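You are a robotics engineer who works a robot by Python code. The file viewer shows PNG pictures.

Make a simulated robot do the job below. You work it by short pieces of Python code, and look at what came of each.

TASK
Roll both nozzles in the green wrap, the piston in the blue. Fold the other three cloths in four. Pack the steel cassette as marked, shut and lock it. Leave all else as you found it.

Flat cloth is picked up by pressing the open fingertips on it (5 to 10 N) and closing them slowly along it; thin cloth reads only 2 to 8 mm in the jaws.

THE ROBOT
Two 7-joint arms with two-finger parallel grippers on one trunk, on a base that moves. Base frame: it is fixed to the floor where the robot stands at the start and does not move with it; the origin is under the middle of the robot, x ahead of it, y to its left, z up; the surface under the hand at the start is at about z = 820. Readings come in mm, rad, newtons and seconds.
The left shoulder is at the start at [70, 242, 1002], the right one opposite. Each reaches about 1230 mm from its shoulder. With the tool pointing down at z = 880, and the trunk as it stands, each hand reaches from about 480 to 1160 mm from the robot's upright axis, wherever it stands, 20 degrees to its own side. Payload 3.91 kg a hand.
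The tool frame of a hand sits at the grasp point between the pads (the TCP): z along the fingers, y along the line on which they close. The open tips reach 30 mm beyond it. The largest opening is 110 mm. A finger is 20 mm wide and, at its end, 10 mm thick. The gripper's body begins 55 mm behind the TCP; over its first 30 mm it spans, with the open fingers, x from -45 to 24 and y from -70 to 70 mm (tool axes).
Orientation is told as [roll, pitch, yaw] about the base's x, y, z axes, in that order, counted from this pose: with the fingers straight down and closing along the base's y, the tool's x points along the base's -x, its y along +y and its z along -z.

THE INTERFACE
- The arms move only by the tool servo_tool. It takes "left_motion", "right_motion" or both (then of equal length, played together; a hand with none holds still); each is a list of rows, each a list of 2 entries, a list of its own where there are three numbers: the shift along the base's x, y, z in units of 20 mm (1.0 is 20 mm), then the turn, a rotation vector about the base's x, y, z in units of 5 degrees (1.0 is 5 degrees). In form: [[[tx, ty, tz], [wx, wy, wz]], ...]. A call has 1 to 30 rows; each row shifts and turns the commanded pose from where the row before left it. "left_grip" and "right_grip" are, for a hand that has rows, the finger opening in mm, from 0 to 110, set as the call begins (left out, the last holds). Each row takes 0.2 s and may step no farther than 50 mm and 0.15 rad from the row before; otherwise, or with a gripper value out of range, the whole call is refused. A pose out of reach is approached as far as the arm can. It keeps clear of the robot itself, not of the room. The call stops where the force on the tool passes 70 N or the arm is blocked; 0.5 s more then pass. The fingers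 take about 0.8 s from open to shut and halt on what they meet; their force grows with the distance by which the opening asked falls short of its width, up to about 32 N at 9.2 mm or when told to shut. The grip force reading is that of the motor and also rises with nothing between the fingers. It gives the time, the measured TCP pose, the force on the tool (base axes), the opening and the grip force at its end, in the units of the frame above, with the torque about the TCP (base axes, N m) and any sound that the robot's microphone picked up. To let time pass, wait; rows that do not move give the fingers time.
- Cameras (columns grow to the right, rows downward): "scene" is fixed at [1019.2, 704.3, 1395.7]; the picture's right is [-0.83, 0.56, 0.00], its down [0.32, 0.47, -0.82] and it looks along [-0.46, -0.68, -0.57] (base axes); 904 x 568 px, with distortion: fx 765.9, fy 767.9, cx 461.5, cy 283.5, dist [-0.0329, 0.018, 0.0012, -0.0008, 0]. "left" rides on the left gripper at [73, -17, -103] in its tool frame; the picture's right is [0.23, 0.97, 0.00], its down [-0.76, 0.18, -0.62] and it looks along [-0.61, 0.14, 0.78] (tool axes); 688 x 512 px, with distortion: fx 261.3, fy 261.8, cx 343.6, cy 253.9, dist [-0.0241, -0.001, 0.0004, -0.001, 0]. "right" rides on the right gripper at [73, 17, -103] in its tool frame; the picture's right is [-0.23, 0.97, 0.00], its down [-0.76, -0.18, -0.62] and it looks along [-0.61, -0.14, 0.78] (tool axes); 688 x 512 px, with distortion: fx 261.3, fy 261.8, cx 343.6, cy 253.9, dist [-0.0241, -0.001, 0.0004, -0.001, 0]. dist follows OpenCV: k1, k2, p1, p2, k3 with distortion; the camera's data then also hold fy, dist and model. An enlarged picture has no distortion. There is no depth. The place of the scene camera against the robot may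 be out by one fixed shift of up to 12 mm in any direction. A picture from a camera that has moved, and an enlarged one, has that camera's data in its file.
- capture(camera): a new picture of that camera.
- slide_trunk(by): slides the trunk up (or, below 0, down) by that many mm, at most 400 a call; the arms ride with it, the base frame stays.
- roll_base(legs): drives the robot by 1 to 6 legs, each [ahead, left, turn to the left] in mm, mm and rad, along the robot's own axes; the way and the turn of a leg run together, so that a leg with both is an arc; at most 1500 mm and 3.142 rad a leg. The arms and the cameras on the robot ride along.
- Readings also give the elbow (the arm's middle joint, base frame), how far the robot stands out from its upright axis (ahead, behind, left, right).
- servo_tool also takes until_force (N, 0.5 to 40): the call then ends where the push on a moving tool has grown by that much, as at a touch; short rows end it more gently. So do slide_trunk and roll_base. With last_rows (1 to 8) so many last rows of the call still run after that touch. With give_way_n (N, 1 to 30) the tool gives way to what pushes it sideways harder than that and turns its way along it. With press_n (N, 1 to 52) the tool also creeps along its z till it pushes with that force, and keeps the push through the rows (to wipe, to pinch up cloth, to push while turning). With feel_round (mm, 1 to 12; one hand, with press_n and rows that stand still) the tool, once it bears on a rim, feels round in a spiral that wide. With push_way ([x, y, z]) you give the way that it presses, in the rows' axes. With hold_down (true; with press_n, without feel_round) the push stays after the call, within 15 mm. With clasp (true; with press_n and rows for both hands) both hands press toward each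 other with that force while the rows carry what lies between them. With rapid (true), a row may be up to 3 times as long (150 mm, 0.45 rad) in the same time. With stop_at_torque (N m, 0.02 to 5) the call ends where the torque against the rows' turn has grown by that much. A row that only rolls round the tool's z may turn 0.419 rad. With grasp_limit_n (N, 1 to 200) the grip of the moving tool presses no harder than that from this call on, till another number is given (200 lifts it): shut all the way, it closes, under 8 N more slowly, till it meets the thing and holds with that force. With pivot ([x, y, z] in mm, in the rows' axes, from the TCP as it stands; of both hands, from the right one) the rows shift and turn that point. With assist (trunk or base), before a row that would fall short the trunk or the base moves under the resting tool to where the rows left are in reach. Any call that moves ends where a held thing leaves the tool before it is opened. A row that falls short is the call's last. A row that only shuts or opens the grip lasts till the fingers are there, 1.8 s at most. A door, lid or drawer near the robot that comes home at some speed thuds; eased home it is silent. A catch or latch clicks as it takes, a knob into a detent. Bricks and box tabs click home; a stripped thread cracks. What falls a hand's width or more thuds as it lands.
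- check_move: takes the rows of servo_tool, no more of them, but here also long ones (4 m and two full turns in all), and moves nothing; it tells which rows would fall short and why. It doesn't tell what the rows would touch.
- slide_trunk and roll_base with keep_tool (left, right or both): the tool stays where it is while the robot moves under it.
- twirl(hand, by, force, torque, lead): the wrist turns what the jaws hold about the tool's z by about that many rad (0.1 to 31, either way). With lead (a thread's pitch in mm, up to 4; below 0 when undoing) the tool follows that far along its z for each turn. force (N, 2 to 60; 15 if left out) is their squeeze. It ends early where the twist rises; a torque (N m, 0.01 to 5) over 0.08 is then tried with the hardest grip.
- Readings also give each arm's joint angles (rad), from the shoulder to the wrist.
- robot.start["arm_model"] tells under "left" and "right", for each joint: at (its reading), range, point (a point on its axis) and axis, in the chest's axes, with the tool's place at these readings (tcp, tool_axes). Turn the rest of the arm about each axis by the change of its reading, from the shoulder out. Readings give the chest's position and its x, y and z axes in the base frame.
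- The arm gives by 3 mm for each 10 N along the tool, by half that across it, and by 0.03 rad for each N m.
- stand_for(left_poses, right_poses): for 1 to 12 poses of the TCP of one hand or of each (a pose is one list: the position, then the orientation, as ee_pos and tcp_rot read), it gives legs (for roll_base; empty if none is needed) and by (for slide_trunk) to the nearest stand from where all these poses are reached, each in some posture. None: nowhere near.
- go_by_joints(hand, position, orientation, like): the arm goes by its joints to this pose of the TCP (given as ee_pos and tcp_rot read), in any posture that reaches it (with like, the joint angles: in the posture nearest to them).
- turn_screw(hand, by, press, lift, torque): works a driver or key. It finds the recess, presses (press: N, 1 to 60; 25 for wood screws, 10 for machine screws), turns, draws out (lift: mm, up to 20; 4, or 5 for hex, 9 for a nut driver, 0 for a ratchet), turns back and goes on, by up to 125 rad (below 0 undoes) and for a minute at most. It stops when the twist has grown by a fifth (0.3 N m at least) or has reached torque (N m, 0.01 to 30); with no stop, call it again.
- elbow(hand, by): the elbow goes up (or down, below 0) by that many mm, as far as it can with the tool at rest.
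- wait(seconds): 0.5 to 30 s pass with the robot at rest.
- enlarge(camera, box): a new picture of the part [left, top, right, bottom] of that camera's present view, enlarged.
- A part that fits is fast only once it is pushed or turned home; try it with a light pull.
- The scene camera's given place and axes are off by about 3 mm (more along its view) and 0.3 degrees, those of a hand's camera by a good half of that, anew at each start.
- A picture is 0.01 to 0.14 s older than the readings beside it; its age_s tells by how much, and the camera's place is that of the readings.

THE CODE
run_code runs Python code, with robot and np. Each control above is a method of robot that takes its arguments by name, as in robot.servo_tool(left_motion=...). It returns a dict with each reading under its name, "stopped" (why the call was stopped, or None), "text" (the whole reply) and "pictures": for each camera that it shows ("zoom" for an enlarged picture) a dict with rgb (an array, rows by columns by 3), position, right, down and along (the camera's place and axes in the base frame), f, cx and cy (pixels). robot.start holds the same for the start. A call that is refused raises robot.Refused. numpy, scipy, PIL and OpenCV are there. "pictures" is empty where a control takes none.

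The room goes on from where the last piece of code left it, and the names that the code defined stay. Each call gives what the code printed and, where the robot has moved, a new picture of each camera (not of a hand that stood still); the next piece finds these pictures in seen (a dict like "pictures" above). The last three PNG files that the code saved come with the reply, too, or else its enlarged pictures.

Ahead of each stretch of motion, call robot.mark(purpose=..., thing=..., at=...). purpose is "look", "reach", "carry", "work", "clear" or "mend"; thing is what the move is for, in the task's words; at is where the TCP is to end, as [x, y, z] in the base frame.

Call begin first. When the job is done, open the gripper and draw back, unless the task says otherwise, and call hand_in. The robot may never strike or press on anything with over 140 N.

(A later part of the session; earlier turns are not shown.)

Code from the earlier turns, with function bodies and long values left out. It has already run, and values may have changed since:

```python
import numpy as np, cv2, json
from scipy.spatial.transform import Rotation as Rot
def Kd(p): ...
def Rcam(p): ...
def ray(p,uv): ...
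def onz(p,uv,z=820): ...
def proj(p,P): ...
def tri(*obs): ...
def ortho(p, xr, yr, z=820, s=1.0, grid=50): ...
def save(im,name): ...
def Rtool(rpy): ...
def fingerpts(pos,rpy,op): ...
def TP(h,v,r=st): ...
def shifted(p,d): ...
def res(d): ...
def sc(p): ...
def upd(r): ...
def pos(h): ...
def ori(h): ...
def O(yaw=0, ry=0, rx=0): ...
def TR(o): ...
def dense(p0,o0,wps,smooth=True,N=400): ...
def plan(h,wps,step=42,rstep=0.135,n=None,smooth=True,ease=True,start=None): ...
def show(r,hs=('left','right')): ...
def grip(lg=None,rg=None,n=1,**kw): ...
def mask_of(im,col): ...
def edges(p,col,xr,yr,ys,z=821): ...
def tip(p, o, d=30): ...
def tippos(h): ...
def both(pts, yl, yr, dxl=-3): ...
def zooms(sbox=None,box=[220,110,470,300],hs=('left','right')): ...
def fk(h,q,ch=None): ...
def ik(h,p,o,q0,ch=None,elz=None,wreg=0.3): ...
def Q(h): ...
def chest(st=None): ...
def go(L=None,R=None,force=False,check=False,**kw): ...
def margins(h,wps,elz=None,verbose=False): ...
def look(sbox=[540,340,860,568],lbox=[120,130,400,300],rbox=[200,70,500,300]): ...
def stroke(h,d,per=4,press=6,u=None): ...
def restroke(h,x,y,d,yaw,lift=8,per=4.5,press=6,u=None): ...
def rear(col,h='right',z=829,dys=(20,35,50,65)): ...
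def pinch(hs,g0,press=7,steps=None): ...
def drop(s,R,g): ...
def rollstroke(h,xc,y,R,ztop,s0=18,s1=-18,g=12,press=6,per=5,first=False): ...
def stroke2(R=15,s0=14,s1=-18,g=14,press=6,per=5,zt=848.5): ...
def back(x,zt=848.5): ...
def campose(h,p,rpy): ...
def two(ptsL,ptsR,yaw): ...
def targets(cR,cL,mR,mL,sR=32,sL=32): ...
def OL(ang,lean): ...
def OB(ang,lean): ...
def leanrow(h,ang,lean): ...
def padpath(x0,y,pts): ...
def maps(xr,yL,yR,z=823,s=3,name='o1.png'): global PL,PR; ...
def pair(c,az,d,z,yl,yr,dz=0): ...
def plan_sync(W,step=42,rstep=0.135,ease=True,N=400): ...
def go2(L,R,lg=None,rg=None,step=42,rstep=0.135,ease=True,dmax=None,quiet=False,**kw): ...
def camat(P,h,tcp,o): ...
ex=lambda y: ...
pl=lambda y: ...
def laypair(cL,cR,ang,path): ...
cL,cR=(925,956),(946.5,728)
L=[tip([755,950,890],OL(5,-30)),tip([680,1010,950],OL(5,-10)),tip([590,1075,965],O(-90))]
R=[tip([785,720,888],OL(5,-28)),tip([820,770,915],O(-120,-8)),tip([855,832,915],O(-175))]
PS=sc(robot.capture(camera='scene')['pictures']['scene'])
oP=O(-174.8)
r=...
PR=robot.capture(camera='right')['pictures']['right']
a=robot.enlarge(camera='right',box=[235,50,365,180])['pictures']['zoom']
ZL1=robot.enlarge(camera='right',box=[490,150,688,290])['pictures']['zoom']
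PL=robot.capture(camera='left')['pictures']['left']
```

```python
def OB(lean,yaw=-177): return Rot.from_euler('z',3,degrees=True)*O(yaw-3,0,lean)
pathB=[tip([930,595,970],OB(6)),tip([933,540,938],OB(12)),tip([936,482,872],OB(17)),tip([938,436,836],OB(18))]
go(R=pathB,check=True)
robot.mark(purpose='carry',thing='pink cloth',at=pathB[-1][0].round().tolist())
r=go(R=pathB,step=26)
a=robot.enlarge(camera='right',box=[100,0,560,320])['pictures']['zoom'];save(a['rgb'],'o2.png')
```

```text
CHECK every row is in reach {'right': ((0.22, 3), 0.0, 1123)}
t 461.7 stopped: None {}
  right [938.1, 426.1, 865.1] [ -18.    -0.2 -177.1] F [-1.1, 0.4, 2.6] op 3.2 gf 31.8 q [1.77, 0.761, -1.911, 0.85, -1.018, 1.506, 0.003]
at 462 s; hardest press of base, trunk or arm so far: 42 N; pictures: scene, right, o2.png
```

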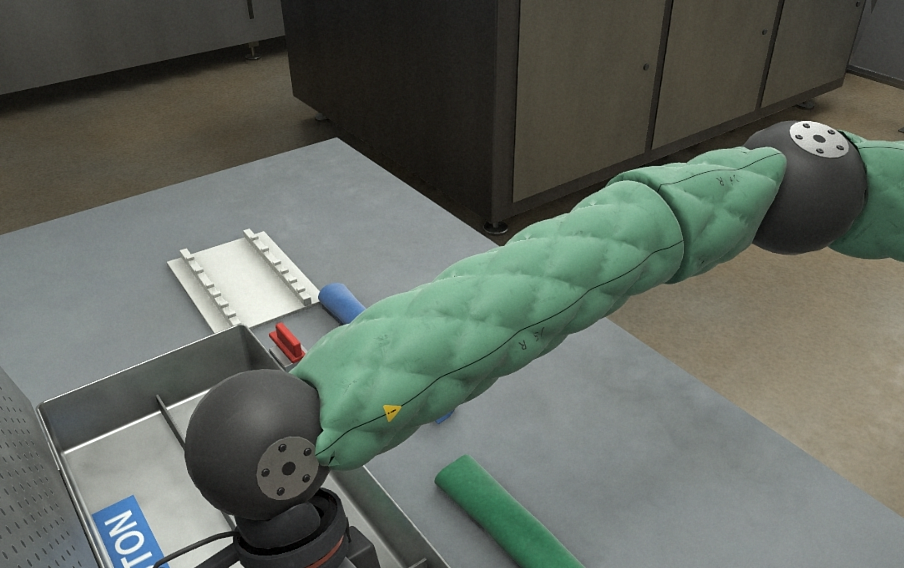

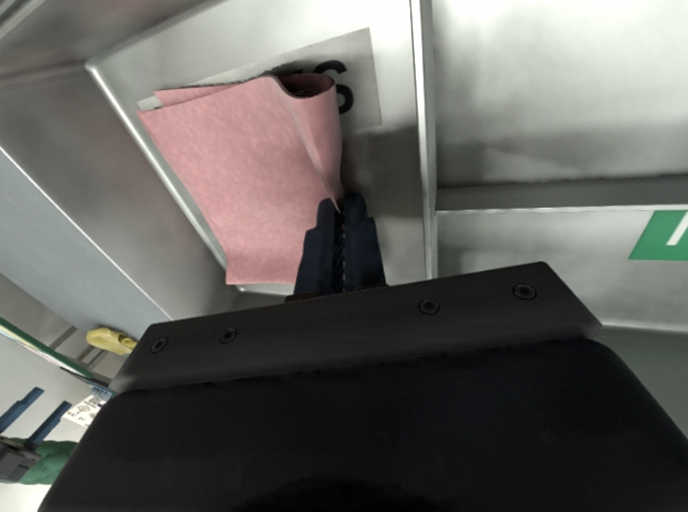

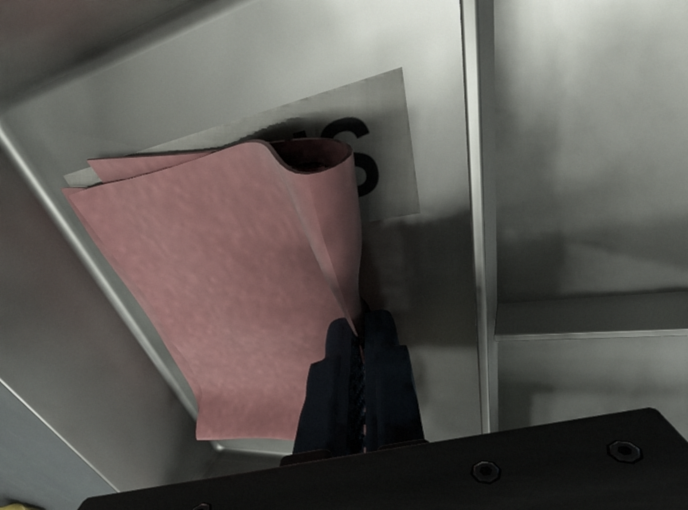

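```python
robot.mark(purpose='clear',thing='pink cloth',at=[925,500,975])
go(R=[tip([938,433,841],OB(18)),tip([938,423,868],OB(16))],rg=20,step=9,quiet=True)
r=go(R=[tip([936,425,905],OB(10)),tip([925,500,945],OB(0))],rg=30)
PR=robot.capture(camera='right')['pictures']['right']
save(ortho(PR,(810,1050),(360,620),z=830,s=3,grid=20),'o1.png')
a=robot.enlarge(camera='right',box=[170,0,520,260])['pictures']['zoom'];save(a['rgb'],'o2.png')
```

```text
t 465.6 stopped: None {}
  right [925.3, 499.8, 976.1] [   0.4   -0.2 -177. ] F [-0.2, -0.1, -0.4] op 30.2 gf 0.2 q [1.983, 0.7, -2.028, 1.047, -1.222, 1.569, 0.239]
at 466 s; hardest press of base, trunk or arm so far: 42 N; pictures: scene, right, o1.png, o2.png
```

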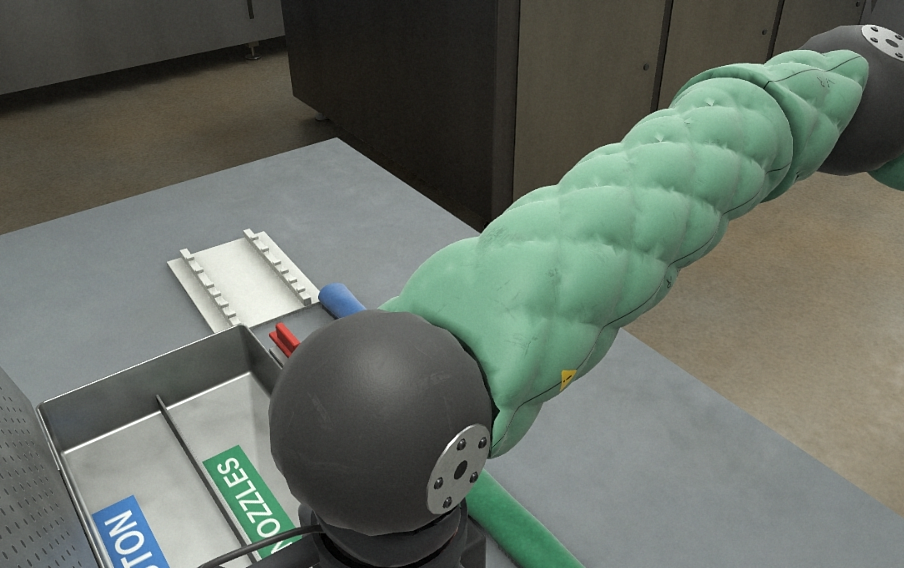

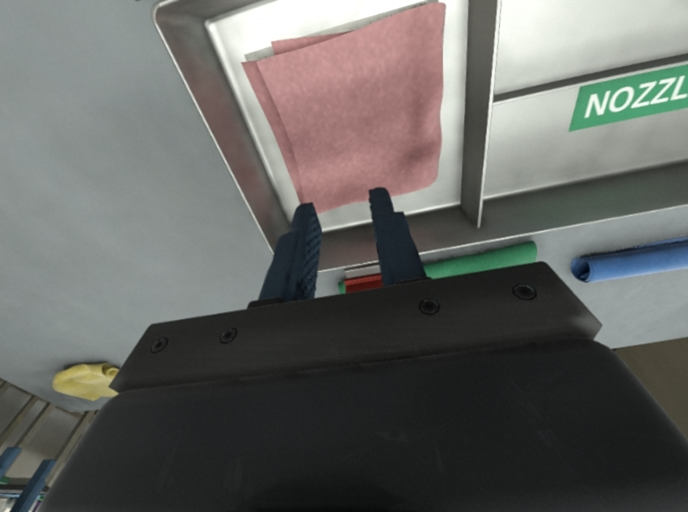

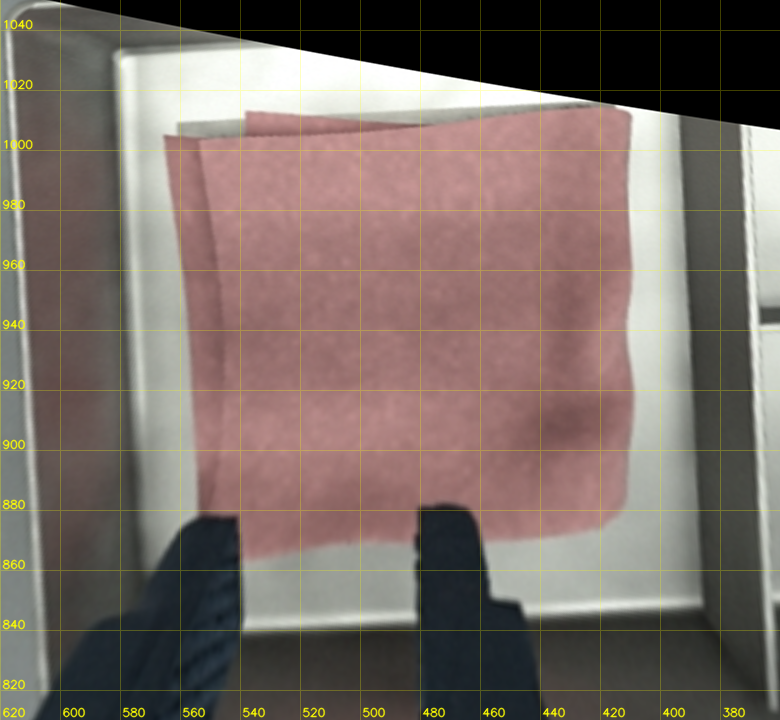

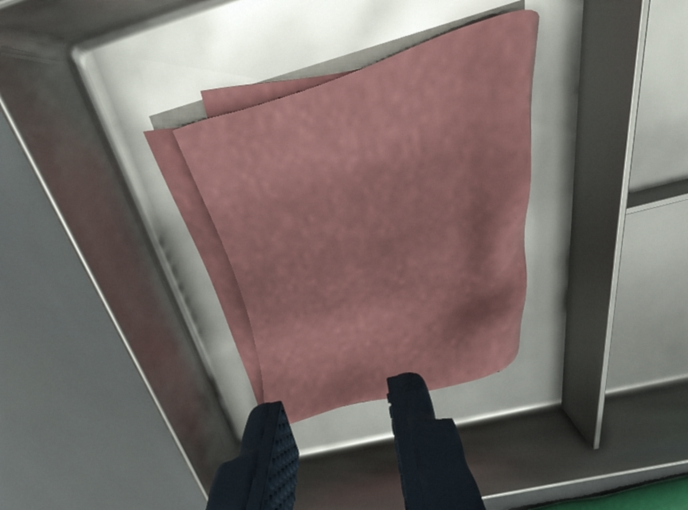

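```python
oW=O(-268,7)
W=[tip([830,620,955],O(-210)),tip([660,765,905],O(-262,5)),tip([635,782,872],oW)]
go(R=W+[tip([635,782,826],oW)],check=True)
robot.mark(purpose='reach',thing='white cloth',at=[638,782,855])
r=go(R=W,rg=34)
PR=robot.capture(camera='right')['pictures']['right']
save(ortho(PR,(470,700),(680,900),z=830,s=3,grid=20),'o1.png')
a=robot.enlarge(camera='left',box=[180,200,460,330])['pictures']['zoom'];save(a['rgb'],'o2.png')
```

```text
CHECK every row is in reach {'right': ((0.33, 6), 0.0, 1123)}
t 469.5 stopped: None {}
  right [638.7, 781.3, 901.1] [ 6.8 -0.2 91.9] F [0.1, -0.6, -0.3] op 34.2 gf 0.0 q [2.203, 0.71, -2.192, 1.95, -1.087, 1.309, 2.553]
at 469 s; hardest press of base, trunk or arm so far: 42 N; pictures: scene, right, o1.png, o2.png
```

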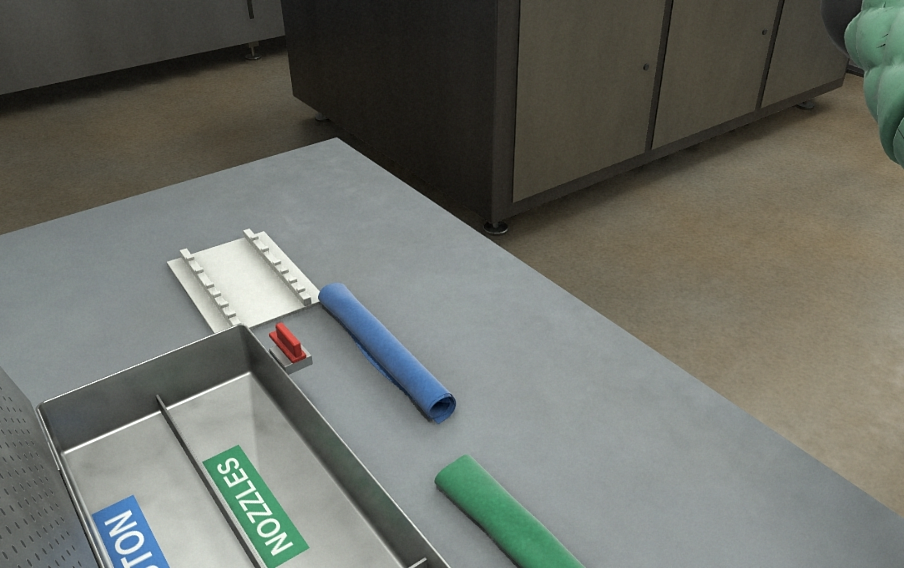

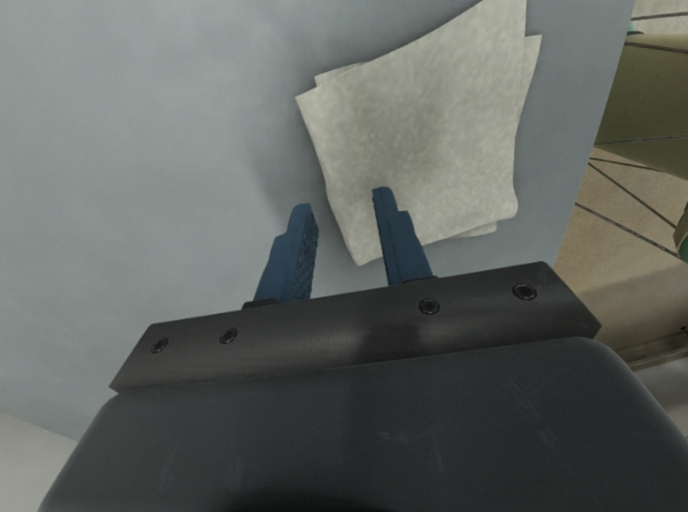

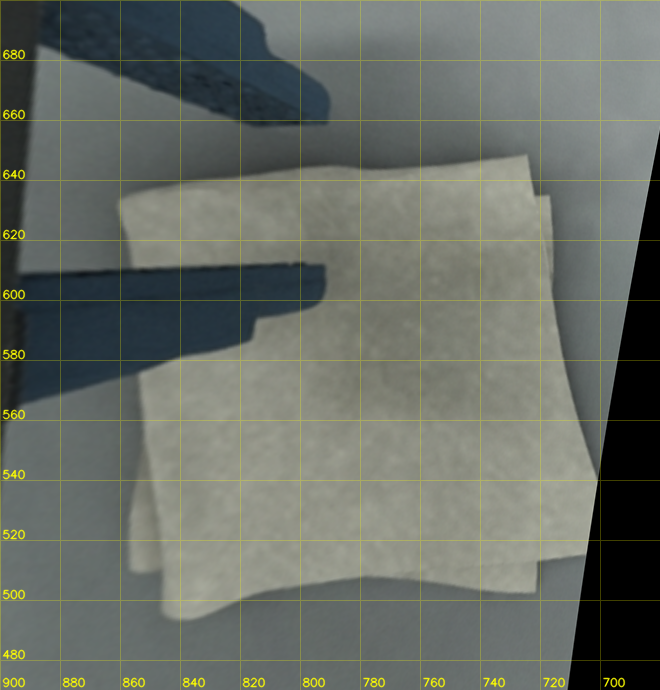

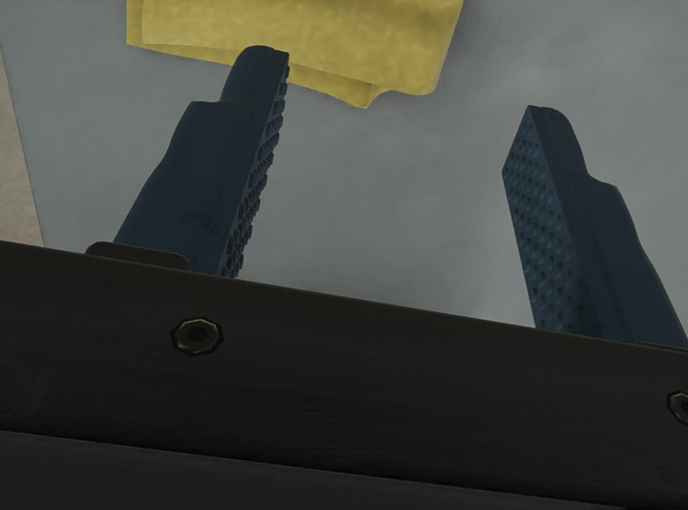

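```python
oW=Rot.from_euler('z',5,degrees=True)*O(-270,7)
go(R=[tip([633,787,850],oW),tip([633,787,827.5],oW)],quiet=True,step=25)
robot.mark(purpose='work',thing='white cloth',at=[637,787,853])
r=pinch(('right',),34,press=7,steps=[26,18,11])
a=robot.enlarge(camera='right',box=[250,30,520,300])['pictures']['zoom'];save(a['rgb'],'o2.png')
```

```text
t 471.4 stopped: None {}
  right [636.1, 787.4, 852.9] [ 6.6 -0.1 95. ] F [0.4, -1.5, 8.4] op 34.2 gf 0.1 q [2.152, 0.691, -2.222, 1.963, -1.143, 1.248, 2.531]
t 474.8 stopped: None {}
  right [636.1, 787.7, 855.9] [ 7.2 -0.2 94.9] F [-0.1, -0.6, 8.5] op 2.9 gf 32.4 q [2.152, 0.691, -2.217, 1.96, -1.131, 1.257, 2.524]
at 475 s; hardest press of base, trunk or arm so far: 42 N; pictures: scene, right, o2.png
```

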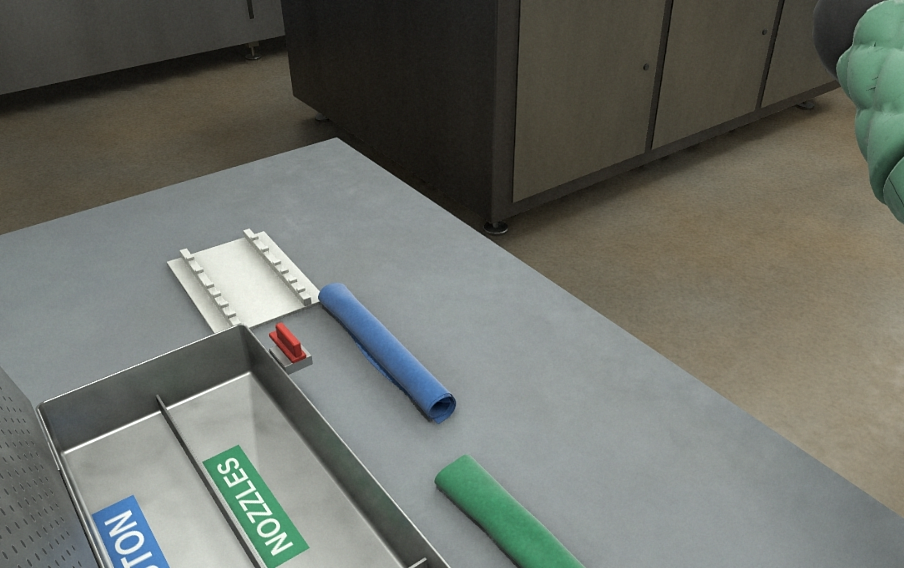

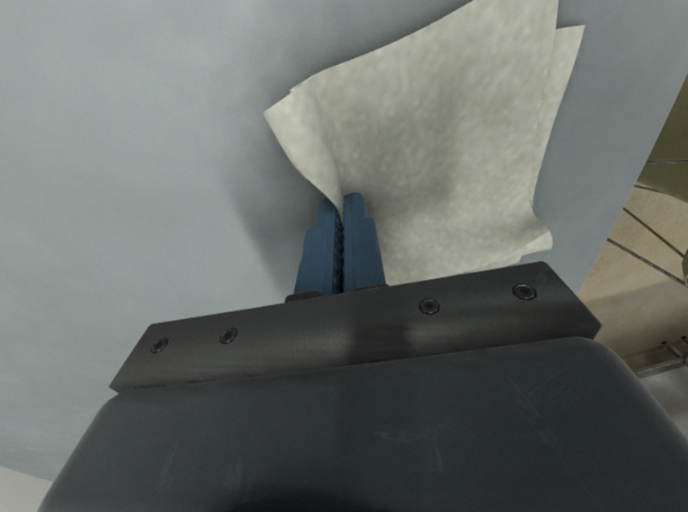

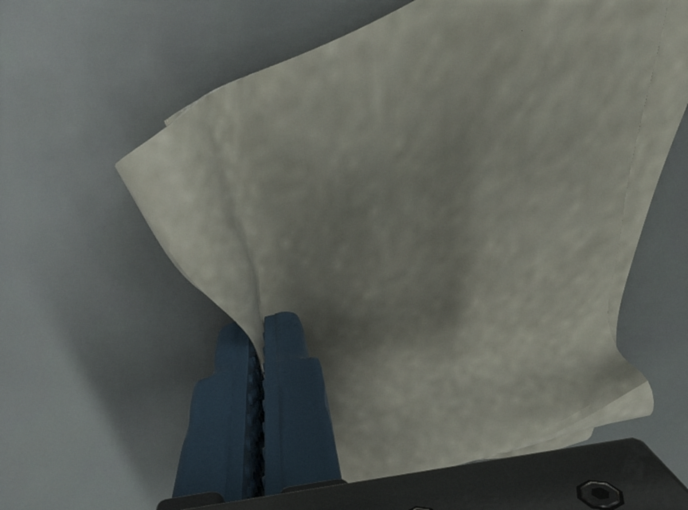

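```python
W=[tip([618,786,900],O(-265,3)),tip([630,780,975],O(-255)),tip([780,735,990],O(-215)),tip([925,680,985],O(-177))]
robot.mark(purpose='carry',thing='white cloth',at=W[-1][0].round().tolist())
r=go(R=W,step=32)
a=robot.enlarge(camera='right',box=[230,30,470,260])['pictures']['zoom'];save(a['rgb'],'o2.png')
```

```text
t 478.8 stopped: None {}
  right [925.5, 679.3, 1012.2] [-1.000e-01  1.000e-01 -1.766e+02] F [-0.3, -0.2, -0.2] op 2.9 gf 32.3 q [1.993, 0.552, -1.955, 1.117, -1.189, 1.583, 0.457]
at 479 s; hardest press of base, trunk or arm so far: 42 N; pictures: scene, right, o2.png
```

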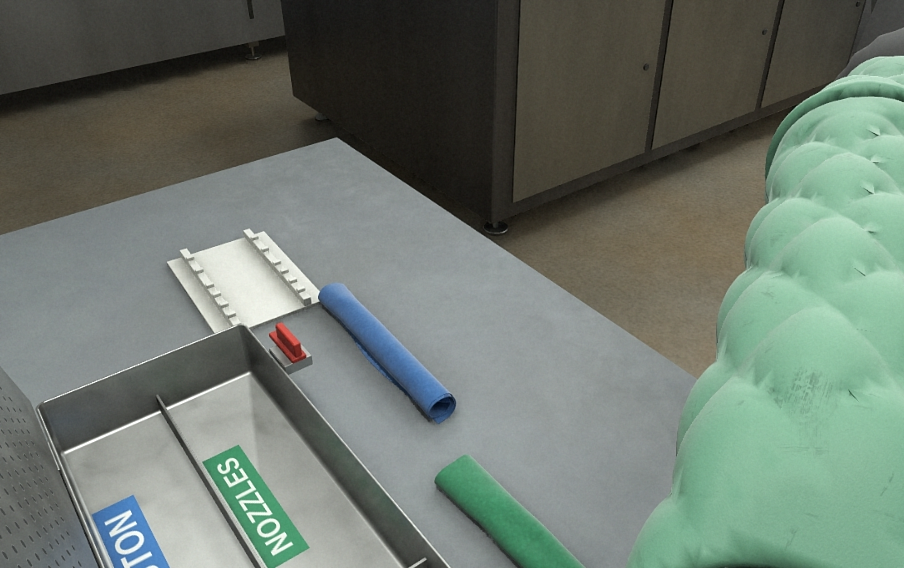

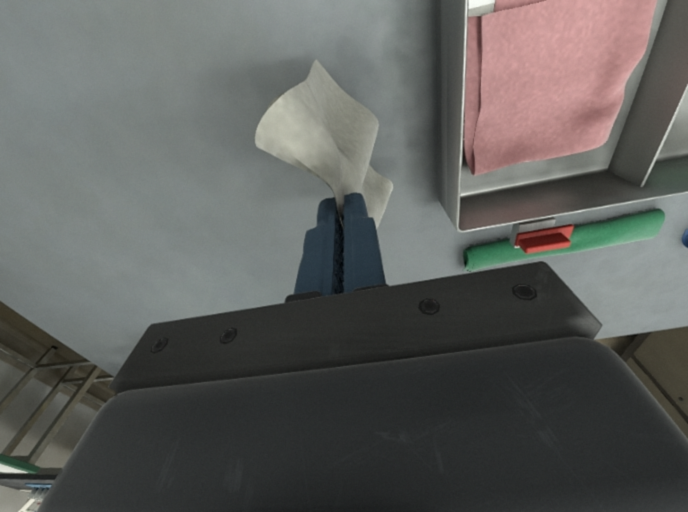

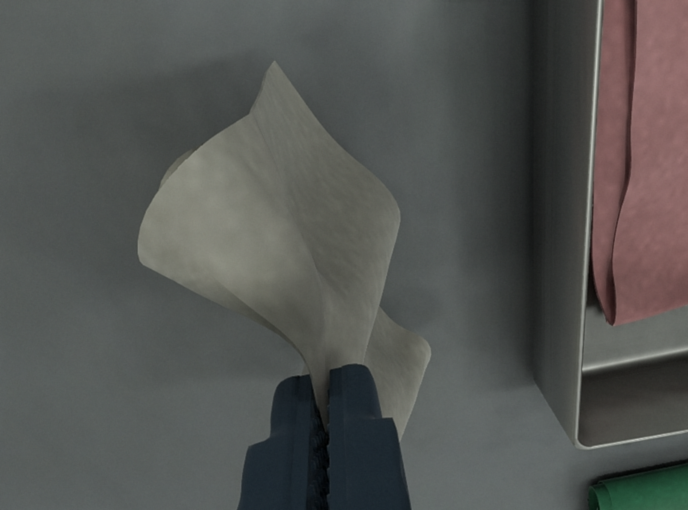

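```python
pathB=[tip([930,595,978],OB(6)),tip([933,535,945],OB(12)),tip([936,475,890],OB(17)),tip([938,431,852],OB(20))]
robot.mark(purpose='carry',thing='white cloth',at=pathB[-1][0].round().tolist())
r=go(R=pathB,step=26)
a=robot.enlarge(camera='right',box=[100,0,560,320])['pictures']['zoom'];save(a['rgb'],'o3.png')
robot.mark(purpose='clear',thing='white cloth',at=[925,500,975])
go(R=[tip([938,429,856],OB(20)),tip([938,420,880],OB(17))],rg=20,step=9,quiet=True)
r=go(R=[tip([936,424,912],OB(10)),tip([925,500,950],OB(0))],rg=34)
PR=robot.capture(camera='right')['pictures']['right']
save(ortho(PR,(810,1050),(360,620),z=840,s=3,grid=20),'o1.png')
a=robot.enlarge(camera='right',box=[170,0,520,260])['pictures']['zoom'];save(a['rgb'],'o2.png')
```

```text
t 483.3 stopped: None {}
  right [937.3, 421.1, 880.0] [-1.990e+01 -1.000e-01 -1.771e+02] F [0.1, 0.1, 0.0] op 2.9 gf 32.3 q [1.756, 0.77, -1.84, 0.833, -1.033, 1.548, 0.002]
t 486.4 stopped: None {}
  right [925.6, 500.5, 979.7] [   0.4    0.  -177.1] F [-0.3, -0.3, 0.0] op 33.9 gf 0.0 q [1.96, 0.709, -1.972, 1.047, -1.258, 1.592, 0.25]
at 486 s; hardest press of base, trunk or arm so far: 42 N; pictures: scene, right, o3.png, o1.png, o2.png
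```

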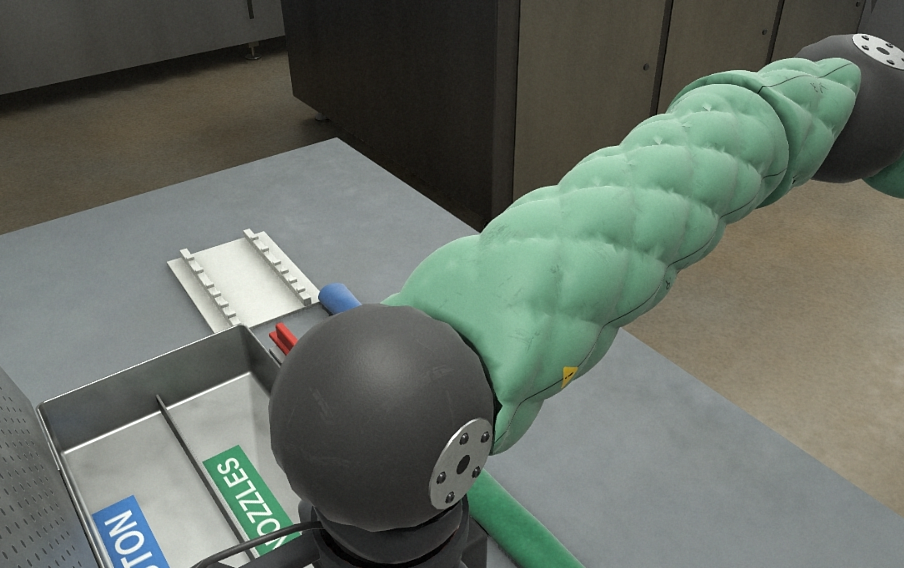

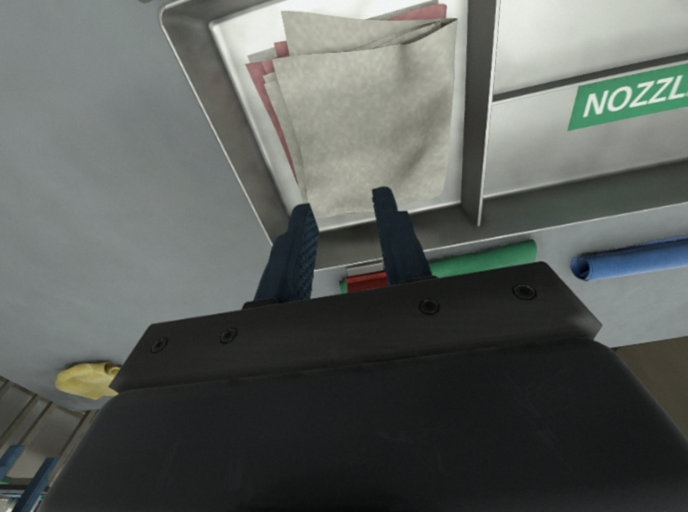

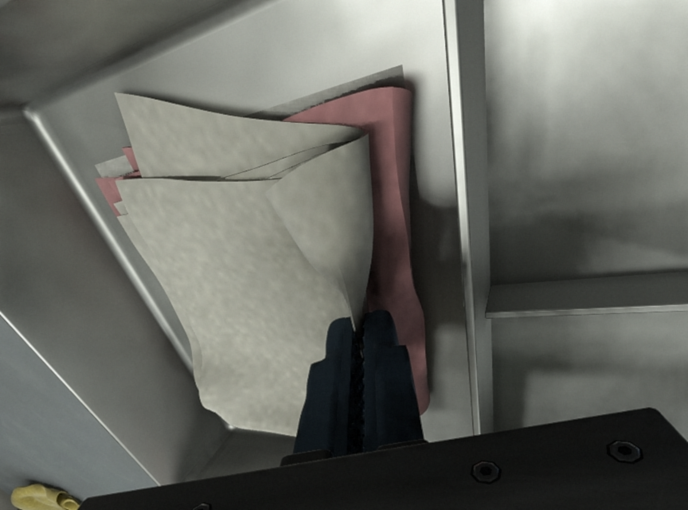

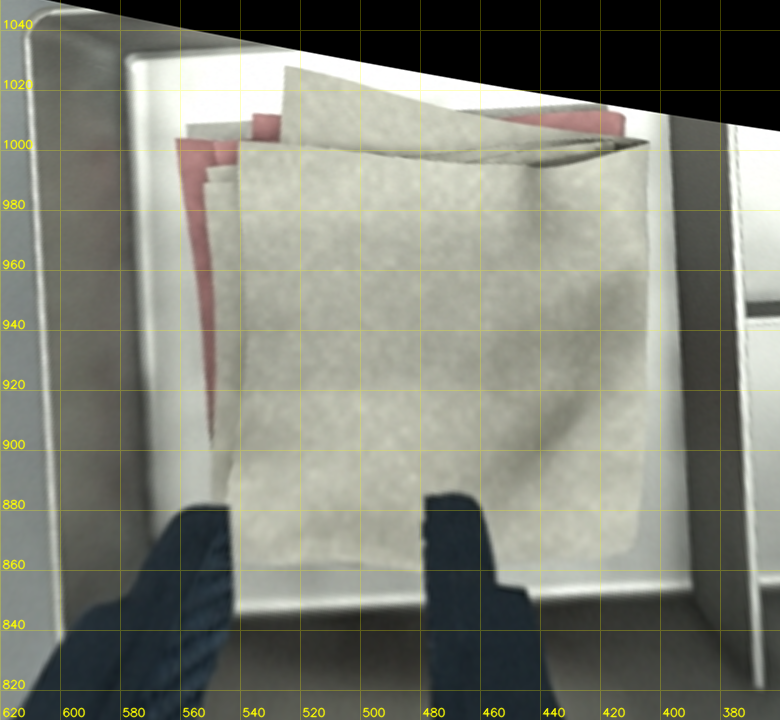

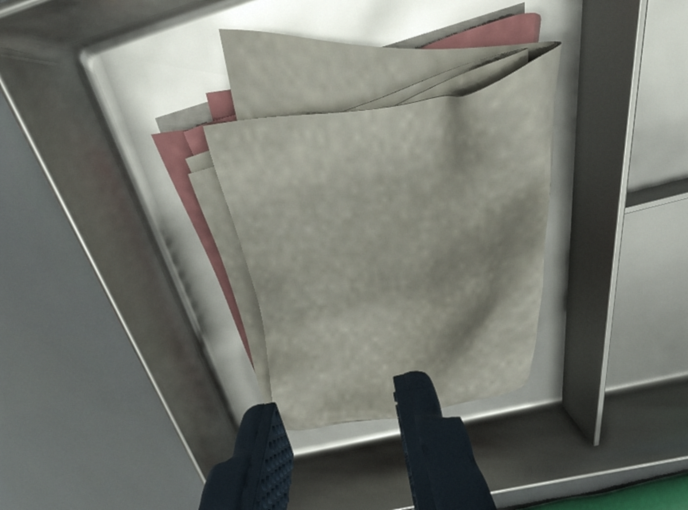

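```python
oY=O(-90,7)
L=[tip([600,1077,930],O(-90,3)),tip([608,1078,875],oY)]
R=[tip([790,580,965],O(-135)),tip([632,653,950],O(-88,-6))]
robot.mark(purpose='reach',thing='yellow cloth',at=[611,1078,854])
r=go2(L,R,lg=40,rg=56)
PL=robot.capture(camera='left')['pictures']['left']
save(ortho(PL,(460,690),(980,1190),z=835,s=3,grid=20),'o1.png')
```

```text
t 490.3 stopped: None {}
  left [611.7, 1079.2, 904.9] [ -7.    0.3 -90. ] F [0.3, 0.2, 0.0] op 40.2 gf 0.0 q [1.892, 0.724, -1.772, 1.976, 1.902, -1.536, -0.375]
  right [627.8, 652.7, 980.4] [  5.7  -0.1 -87.9] F [-0.2, 0.1, 0.0] op 55.9 gf 0.0 q [2.11, 1.045, -1.876, 2.035, -1.351, 1.543, -0.639]
at 490 s; hardest press of base, trunk or arm so far: 42 N; pictures: scene, right, left, o1.png
```

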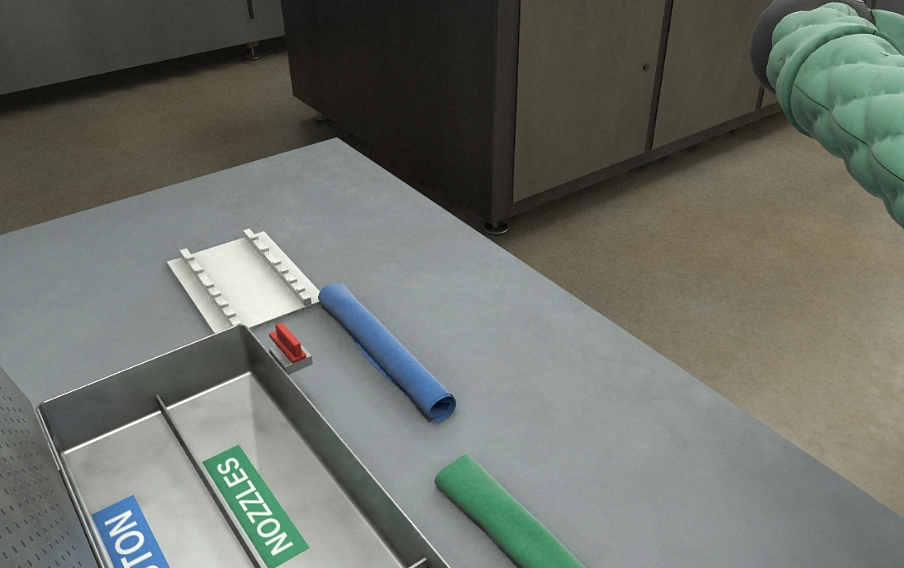

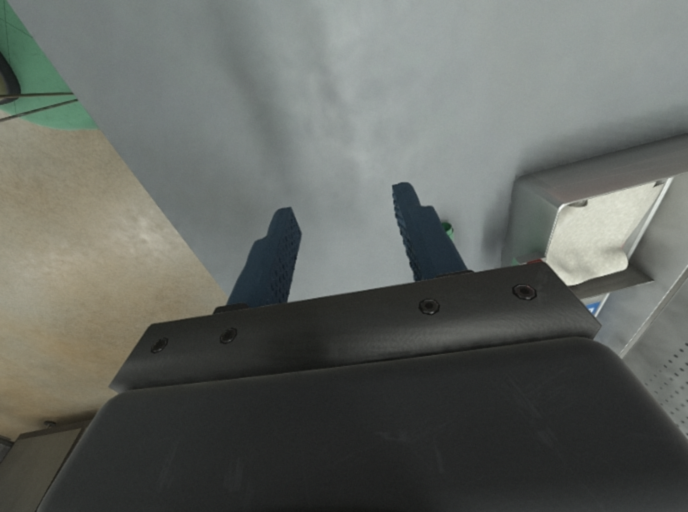

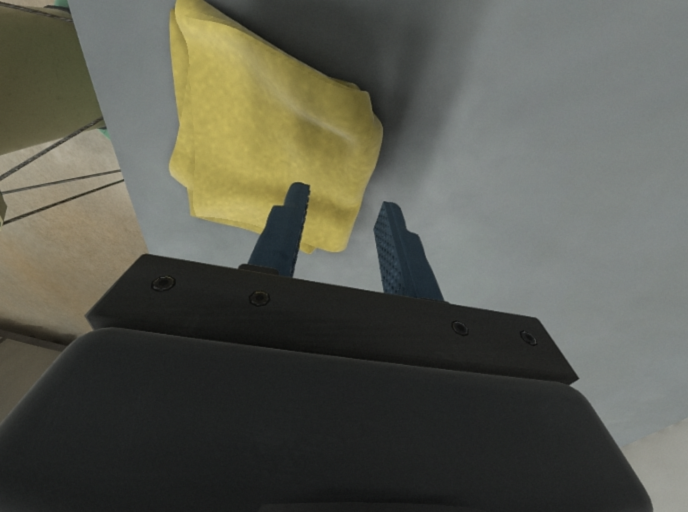

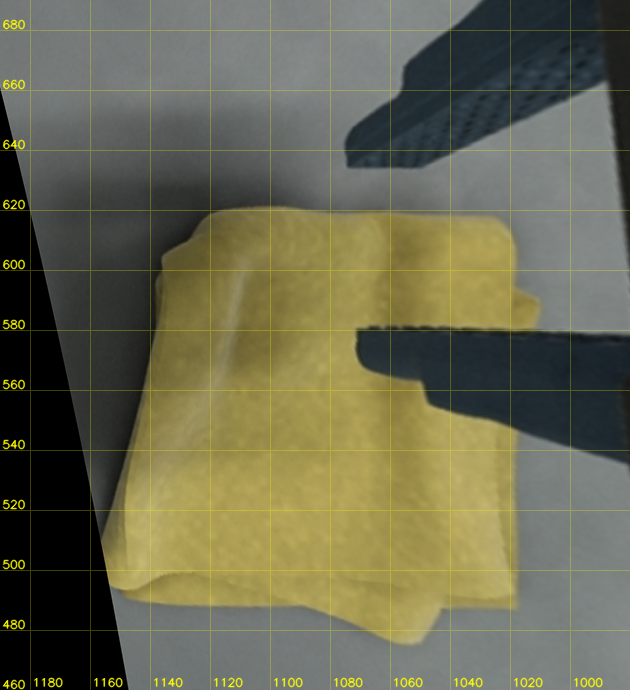

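```python
go(L=[tip([608,1082,850],oY),tip([608,1082,828],oY)],quiet=True,step=20)
robot.mark(purpose='work',thing='yellow cloth',at=[611,1082,854])
r=pinch(('left',),40,press=7,steps=[32,24,17,11])
a=robot.enlarge(camera='left',box=[150,10,450,300])['pictures']['zoom'];save(a['rgb'],'o2.png')
```

```text
t 492.4 stopped: None {}
  left [610.8, 1082.4, 853.7] [ -6.5  -0.3 -90. ] F [0.6, 0.3, 7.4] op 40.2 gf 0.1 q [1.836, 0.735, -1.805, 1.995, 1.831, -1.473, -0.372]
t 497.2 stopped: None {}
  left [610.9, 1081.7, 854.8] [ -7.3  -0.4 -90. ] F [-0.3, 1.2, 7.9] op 3.2 gf 32.3 q [1.833, 0.733, -1.799, 1.988, 1.843, -1.482, -0.375]
at 497 s; hardest press of base, trunk or arm so far: 42 N; pictures: scene, left, o2.png
```

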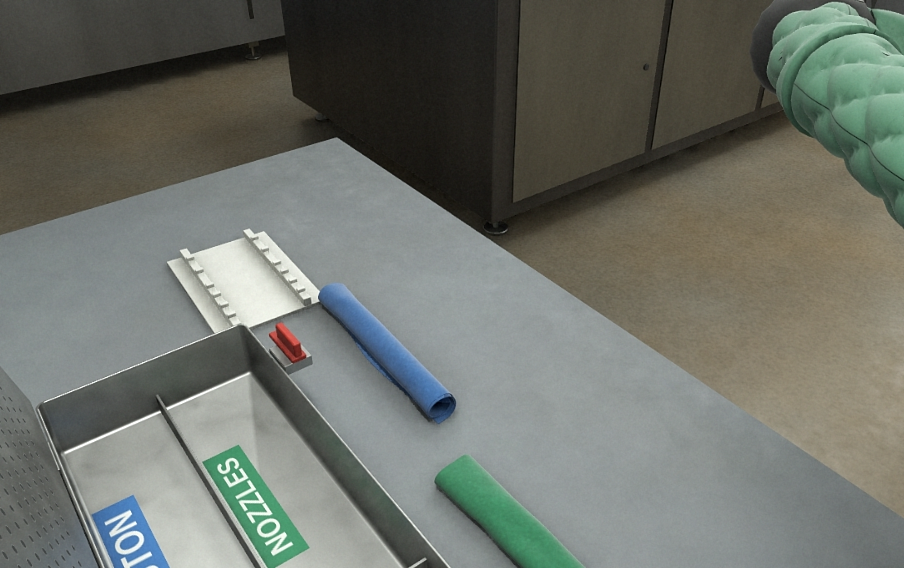

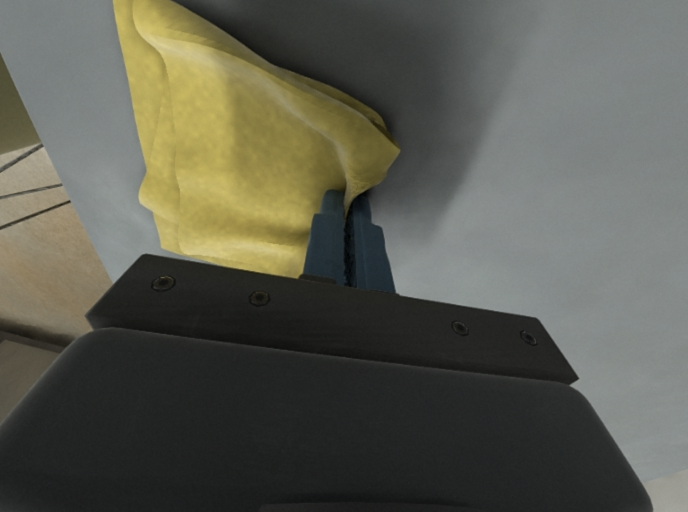

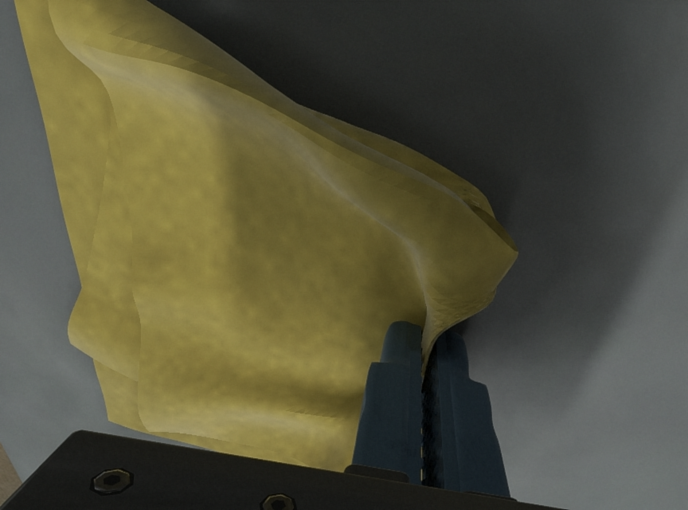

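```python
W=[tip([595,1082,900],O(-90,3)),tip([610,1090,975],O(-78)),tip([720,1160,992],O(-38)),tip([826,1245,988],O(3))]
robot.mark(purpose='carry',thing='yellow cloth',at=[923,695,1018])
r=go(L=W,step=34,quiet=True)
r=upd(robot.roll_base(legs=[[89,-551,0]]));show(r);print(r['robot x, y, heading'])
a=robot.enlarge(camera='left',box=[230,30,470,260])['pictures']['zoom'];save(a['rgb'],'o2.png')
```

```text
t 504.9 stopped: None {}
  left [923.7, 694.6, 1014.6] [0.2 0.2 2.9] F [0.5, -0.3, -0.4] op 3.1 gf 31.8 q [2.03, 0.702, -1.897, 1.424, 1.908, -1.6, 0.71]
  right [722.1, 102.8, 981.3] [  5.8  -0.3 -88.1] F [0.0, 0.1, 0.0] op 55.9 gf 0.0 q [2.11, 1.045, -1.874, 2.037, -1.351, 1.543, -0.637]
[36.4, 403.3, 0.007]
at 505 s; hardest press of base, trunk or arm so far: 42 N; pictures: scene, right, left, o2.png
```

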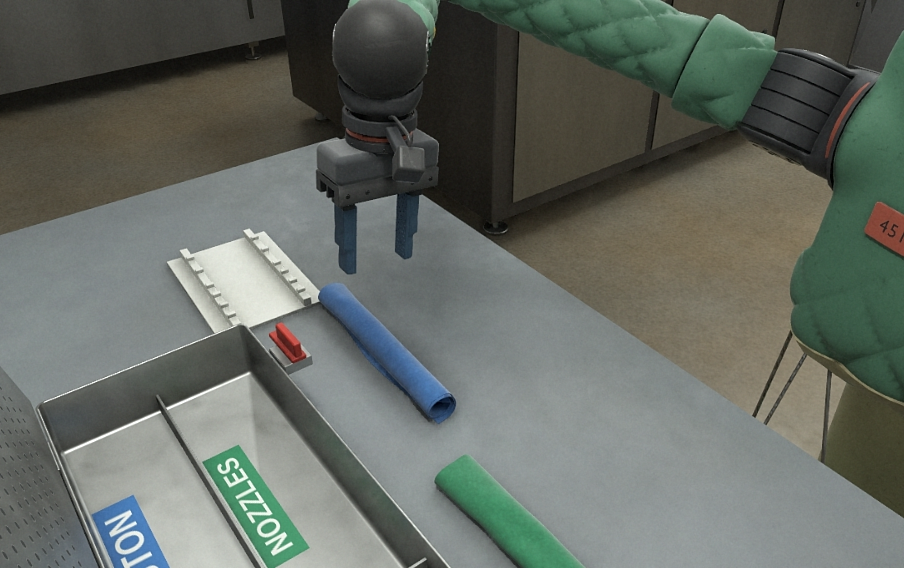

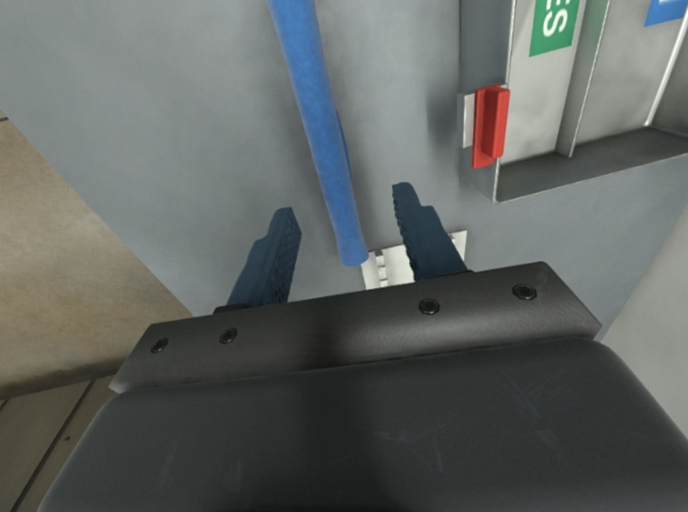

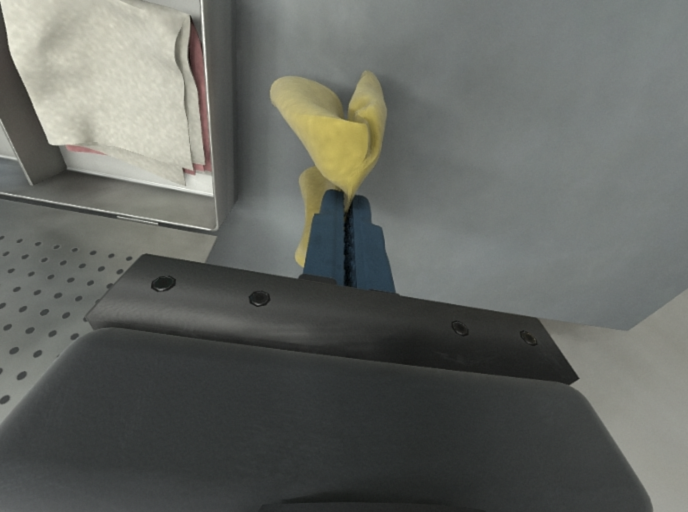

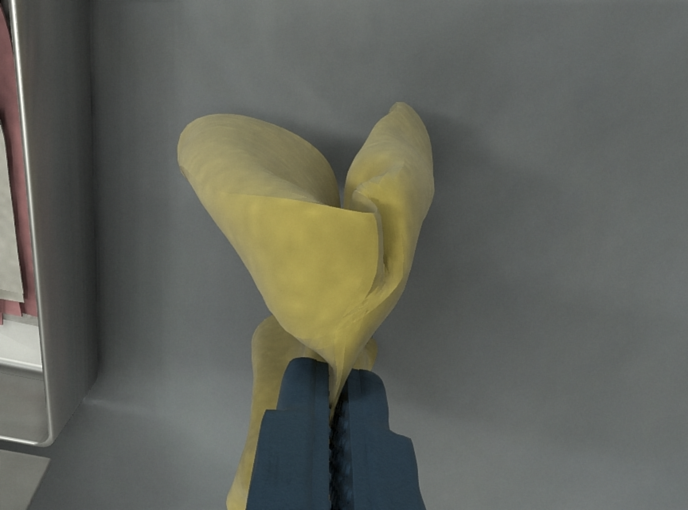

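```python
PL=robot.capture(camera='left')['pictures']['left']
print('far-left rim corner',onz(PL,(218,229),887).round(1))
pathB=[tip([928,595,980],OB(6,3)),tip([931,535,948],OB(12,3)),tip([934,475,900],OB(17,3)),tip([936,432,866],OB(22,3))]
go(L=pathB,check=True)
robot.mark(purpose='carry',thing='yellow cloth',at=pathB[-1][0].round().tolist())
r=go(L=pathB,step=26)
a=robot.enlarge(camera='left',box=[130,0,600,320])['pictures']['zoom'];save(a['rgb'],'o3.png')
```

```text
far-left rim corner [1033.3  588.6  887. ]
CHECK every row is in reach {'left': ((0.2, 6), 0.0, 1122)}
t 512.2 stopped: None {}
  left [936.9, 419.5, 893.9] [22.1  0.1  2.9] F [0.5, 0.0, 0.1] op 3.1 gf 31.5 q [1.927, 0.202, -2.009, 1.279, 1.805, -1.665, 1.004]
at 512 s; hardest press of base, trunk or arm so far: 42 N; pictures: scene, left, o3.png
```

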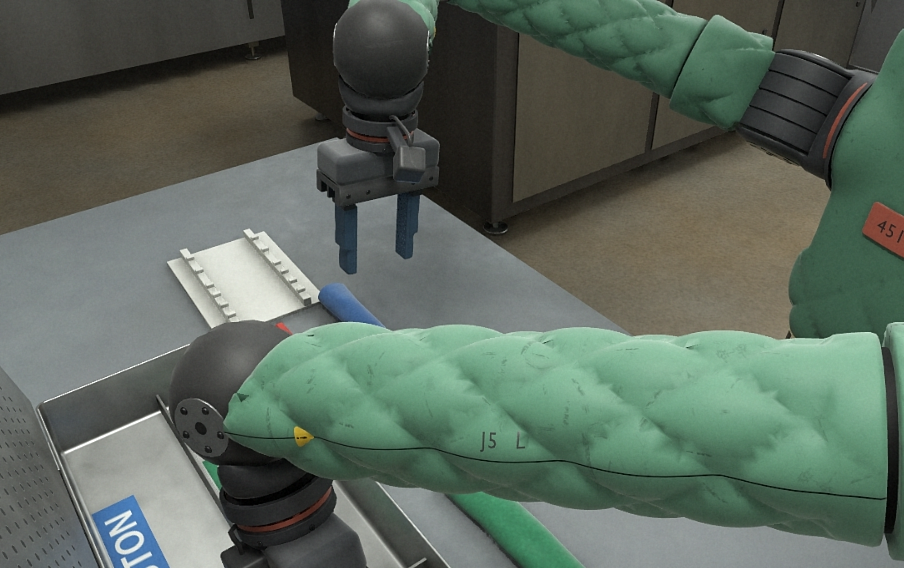

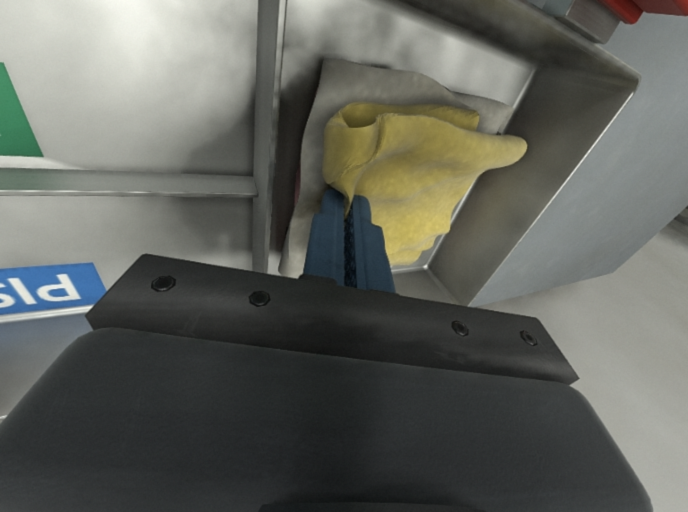

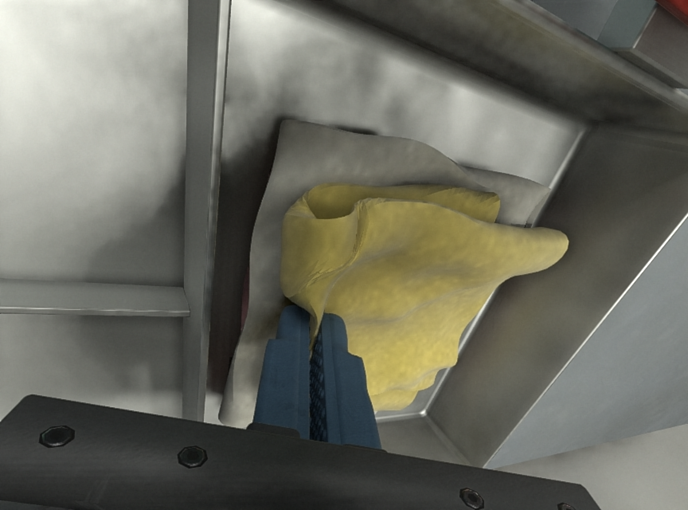

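```python
robot.mark(purpose='clear',thing='yellow cloth',at=[915,480,985])
go(L=[tip([936,429,869],OB(22,3)),tip([936,418,892],OB(18,3))],lg=20,step=9,quiet=True)
r=go(L=[tip([932,422,922],OB(10,3)),tip([915,480,955],OB(0,3))],lg=60)
PL=robot.capture(camera='left')['pictures']['left']
save(ortho(PL,(810,1050),(360,620),z=855,s=3,grid=20),'o1.png')
a=robot.enlarge(camera='left',box=[170,0,520,260])['pictures']['zoom'];save(a['rgb'],'o2.png')
```

```text
t 514.8 stopped: None {}
  left [914.8, 479.0, 985.1] [ 0.1 -0.1  3.2] F [0.0, 0.0, -0.6] op 60.1 gf 0.0 q [1.97, 0.452, -1.847, 1.429, 1.929, -1.527, 0.967]
at 515 s; hardest press of base, trunk or arm so far: 42 N; pictures: scene, left, o1.png, o2.png
```

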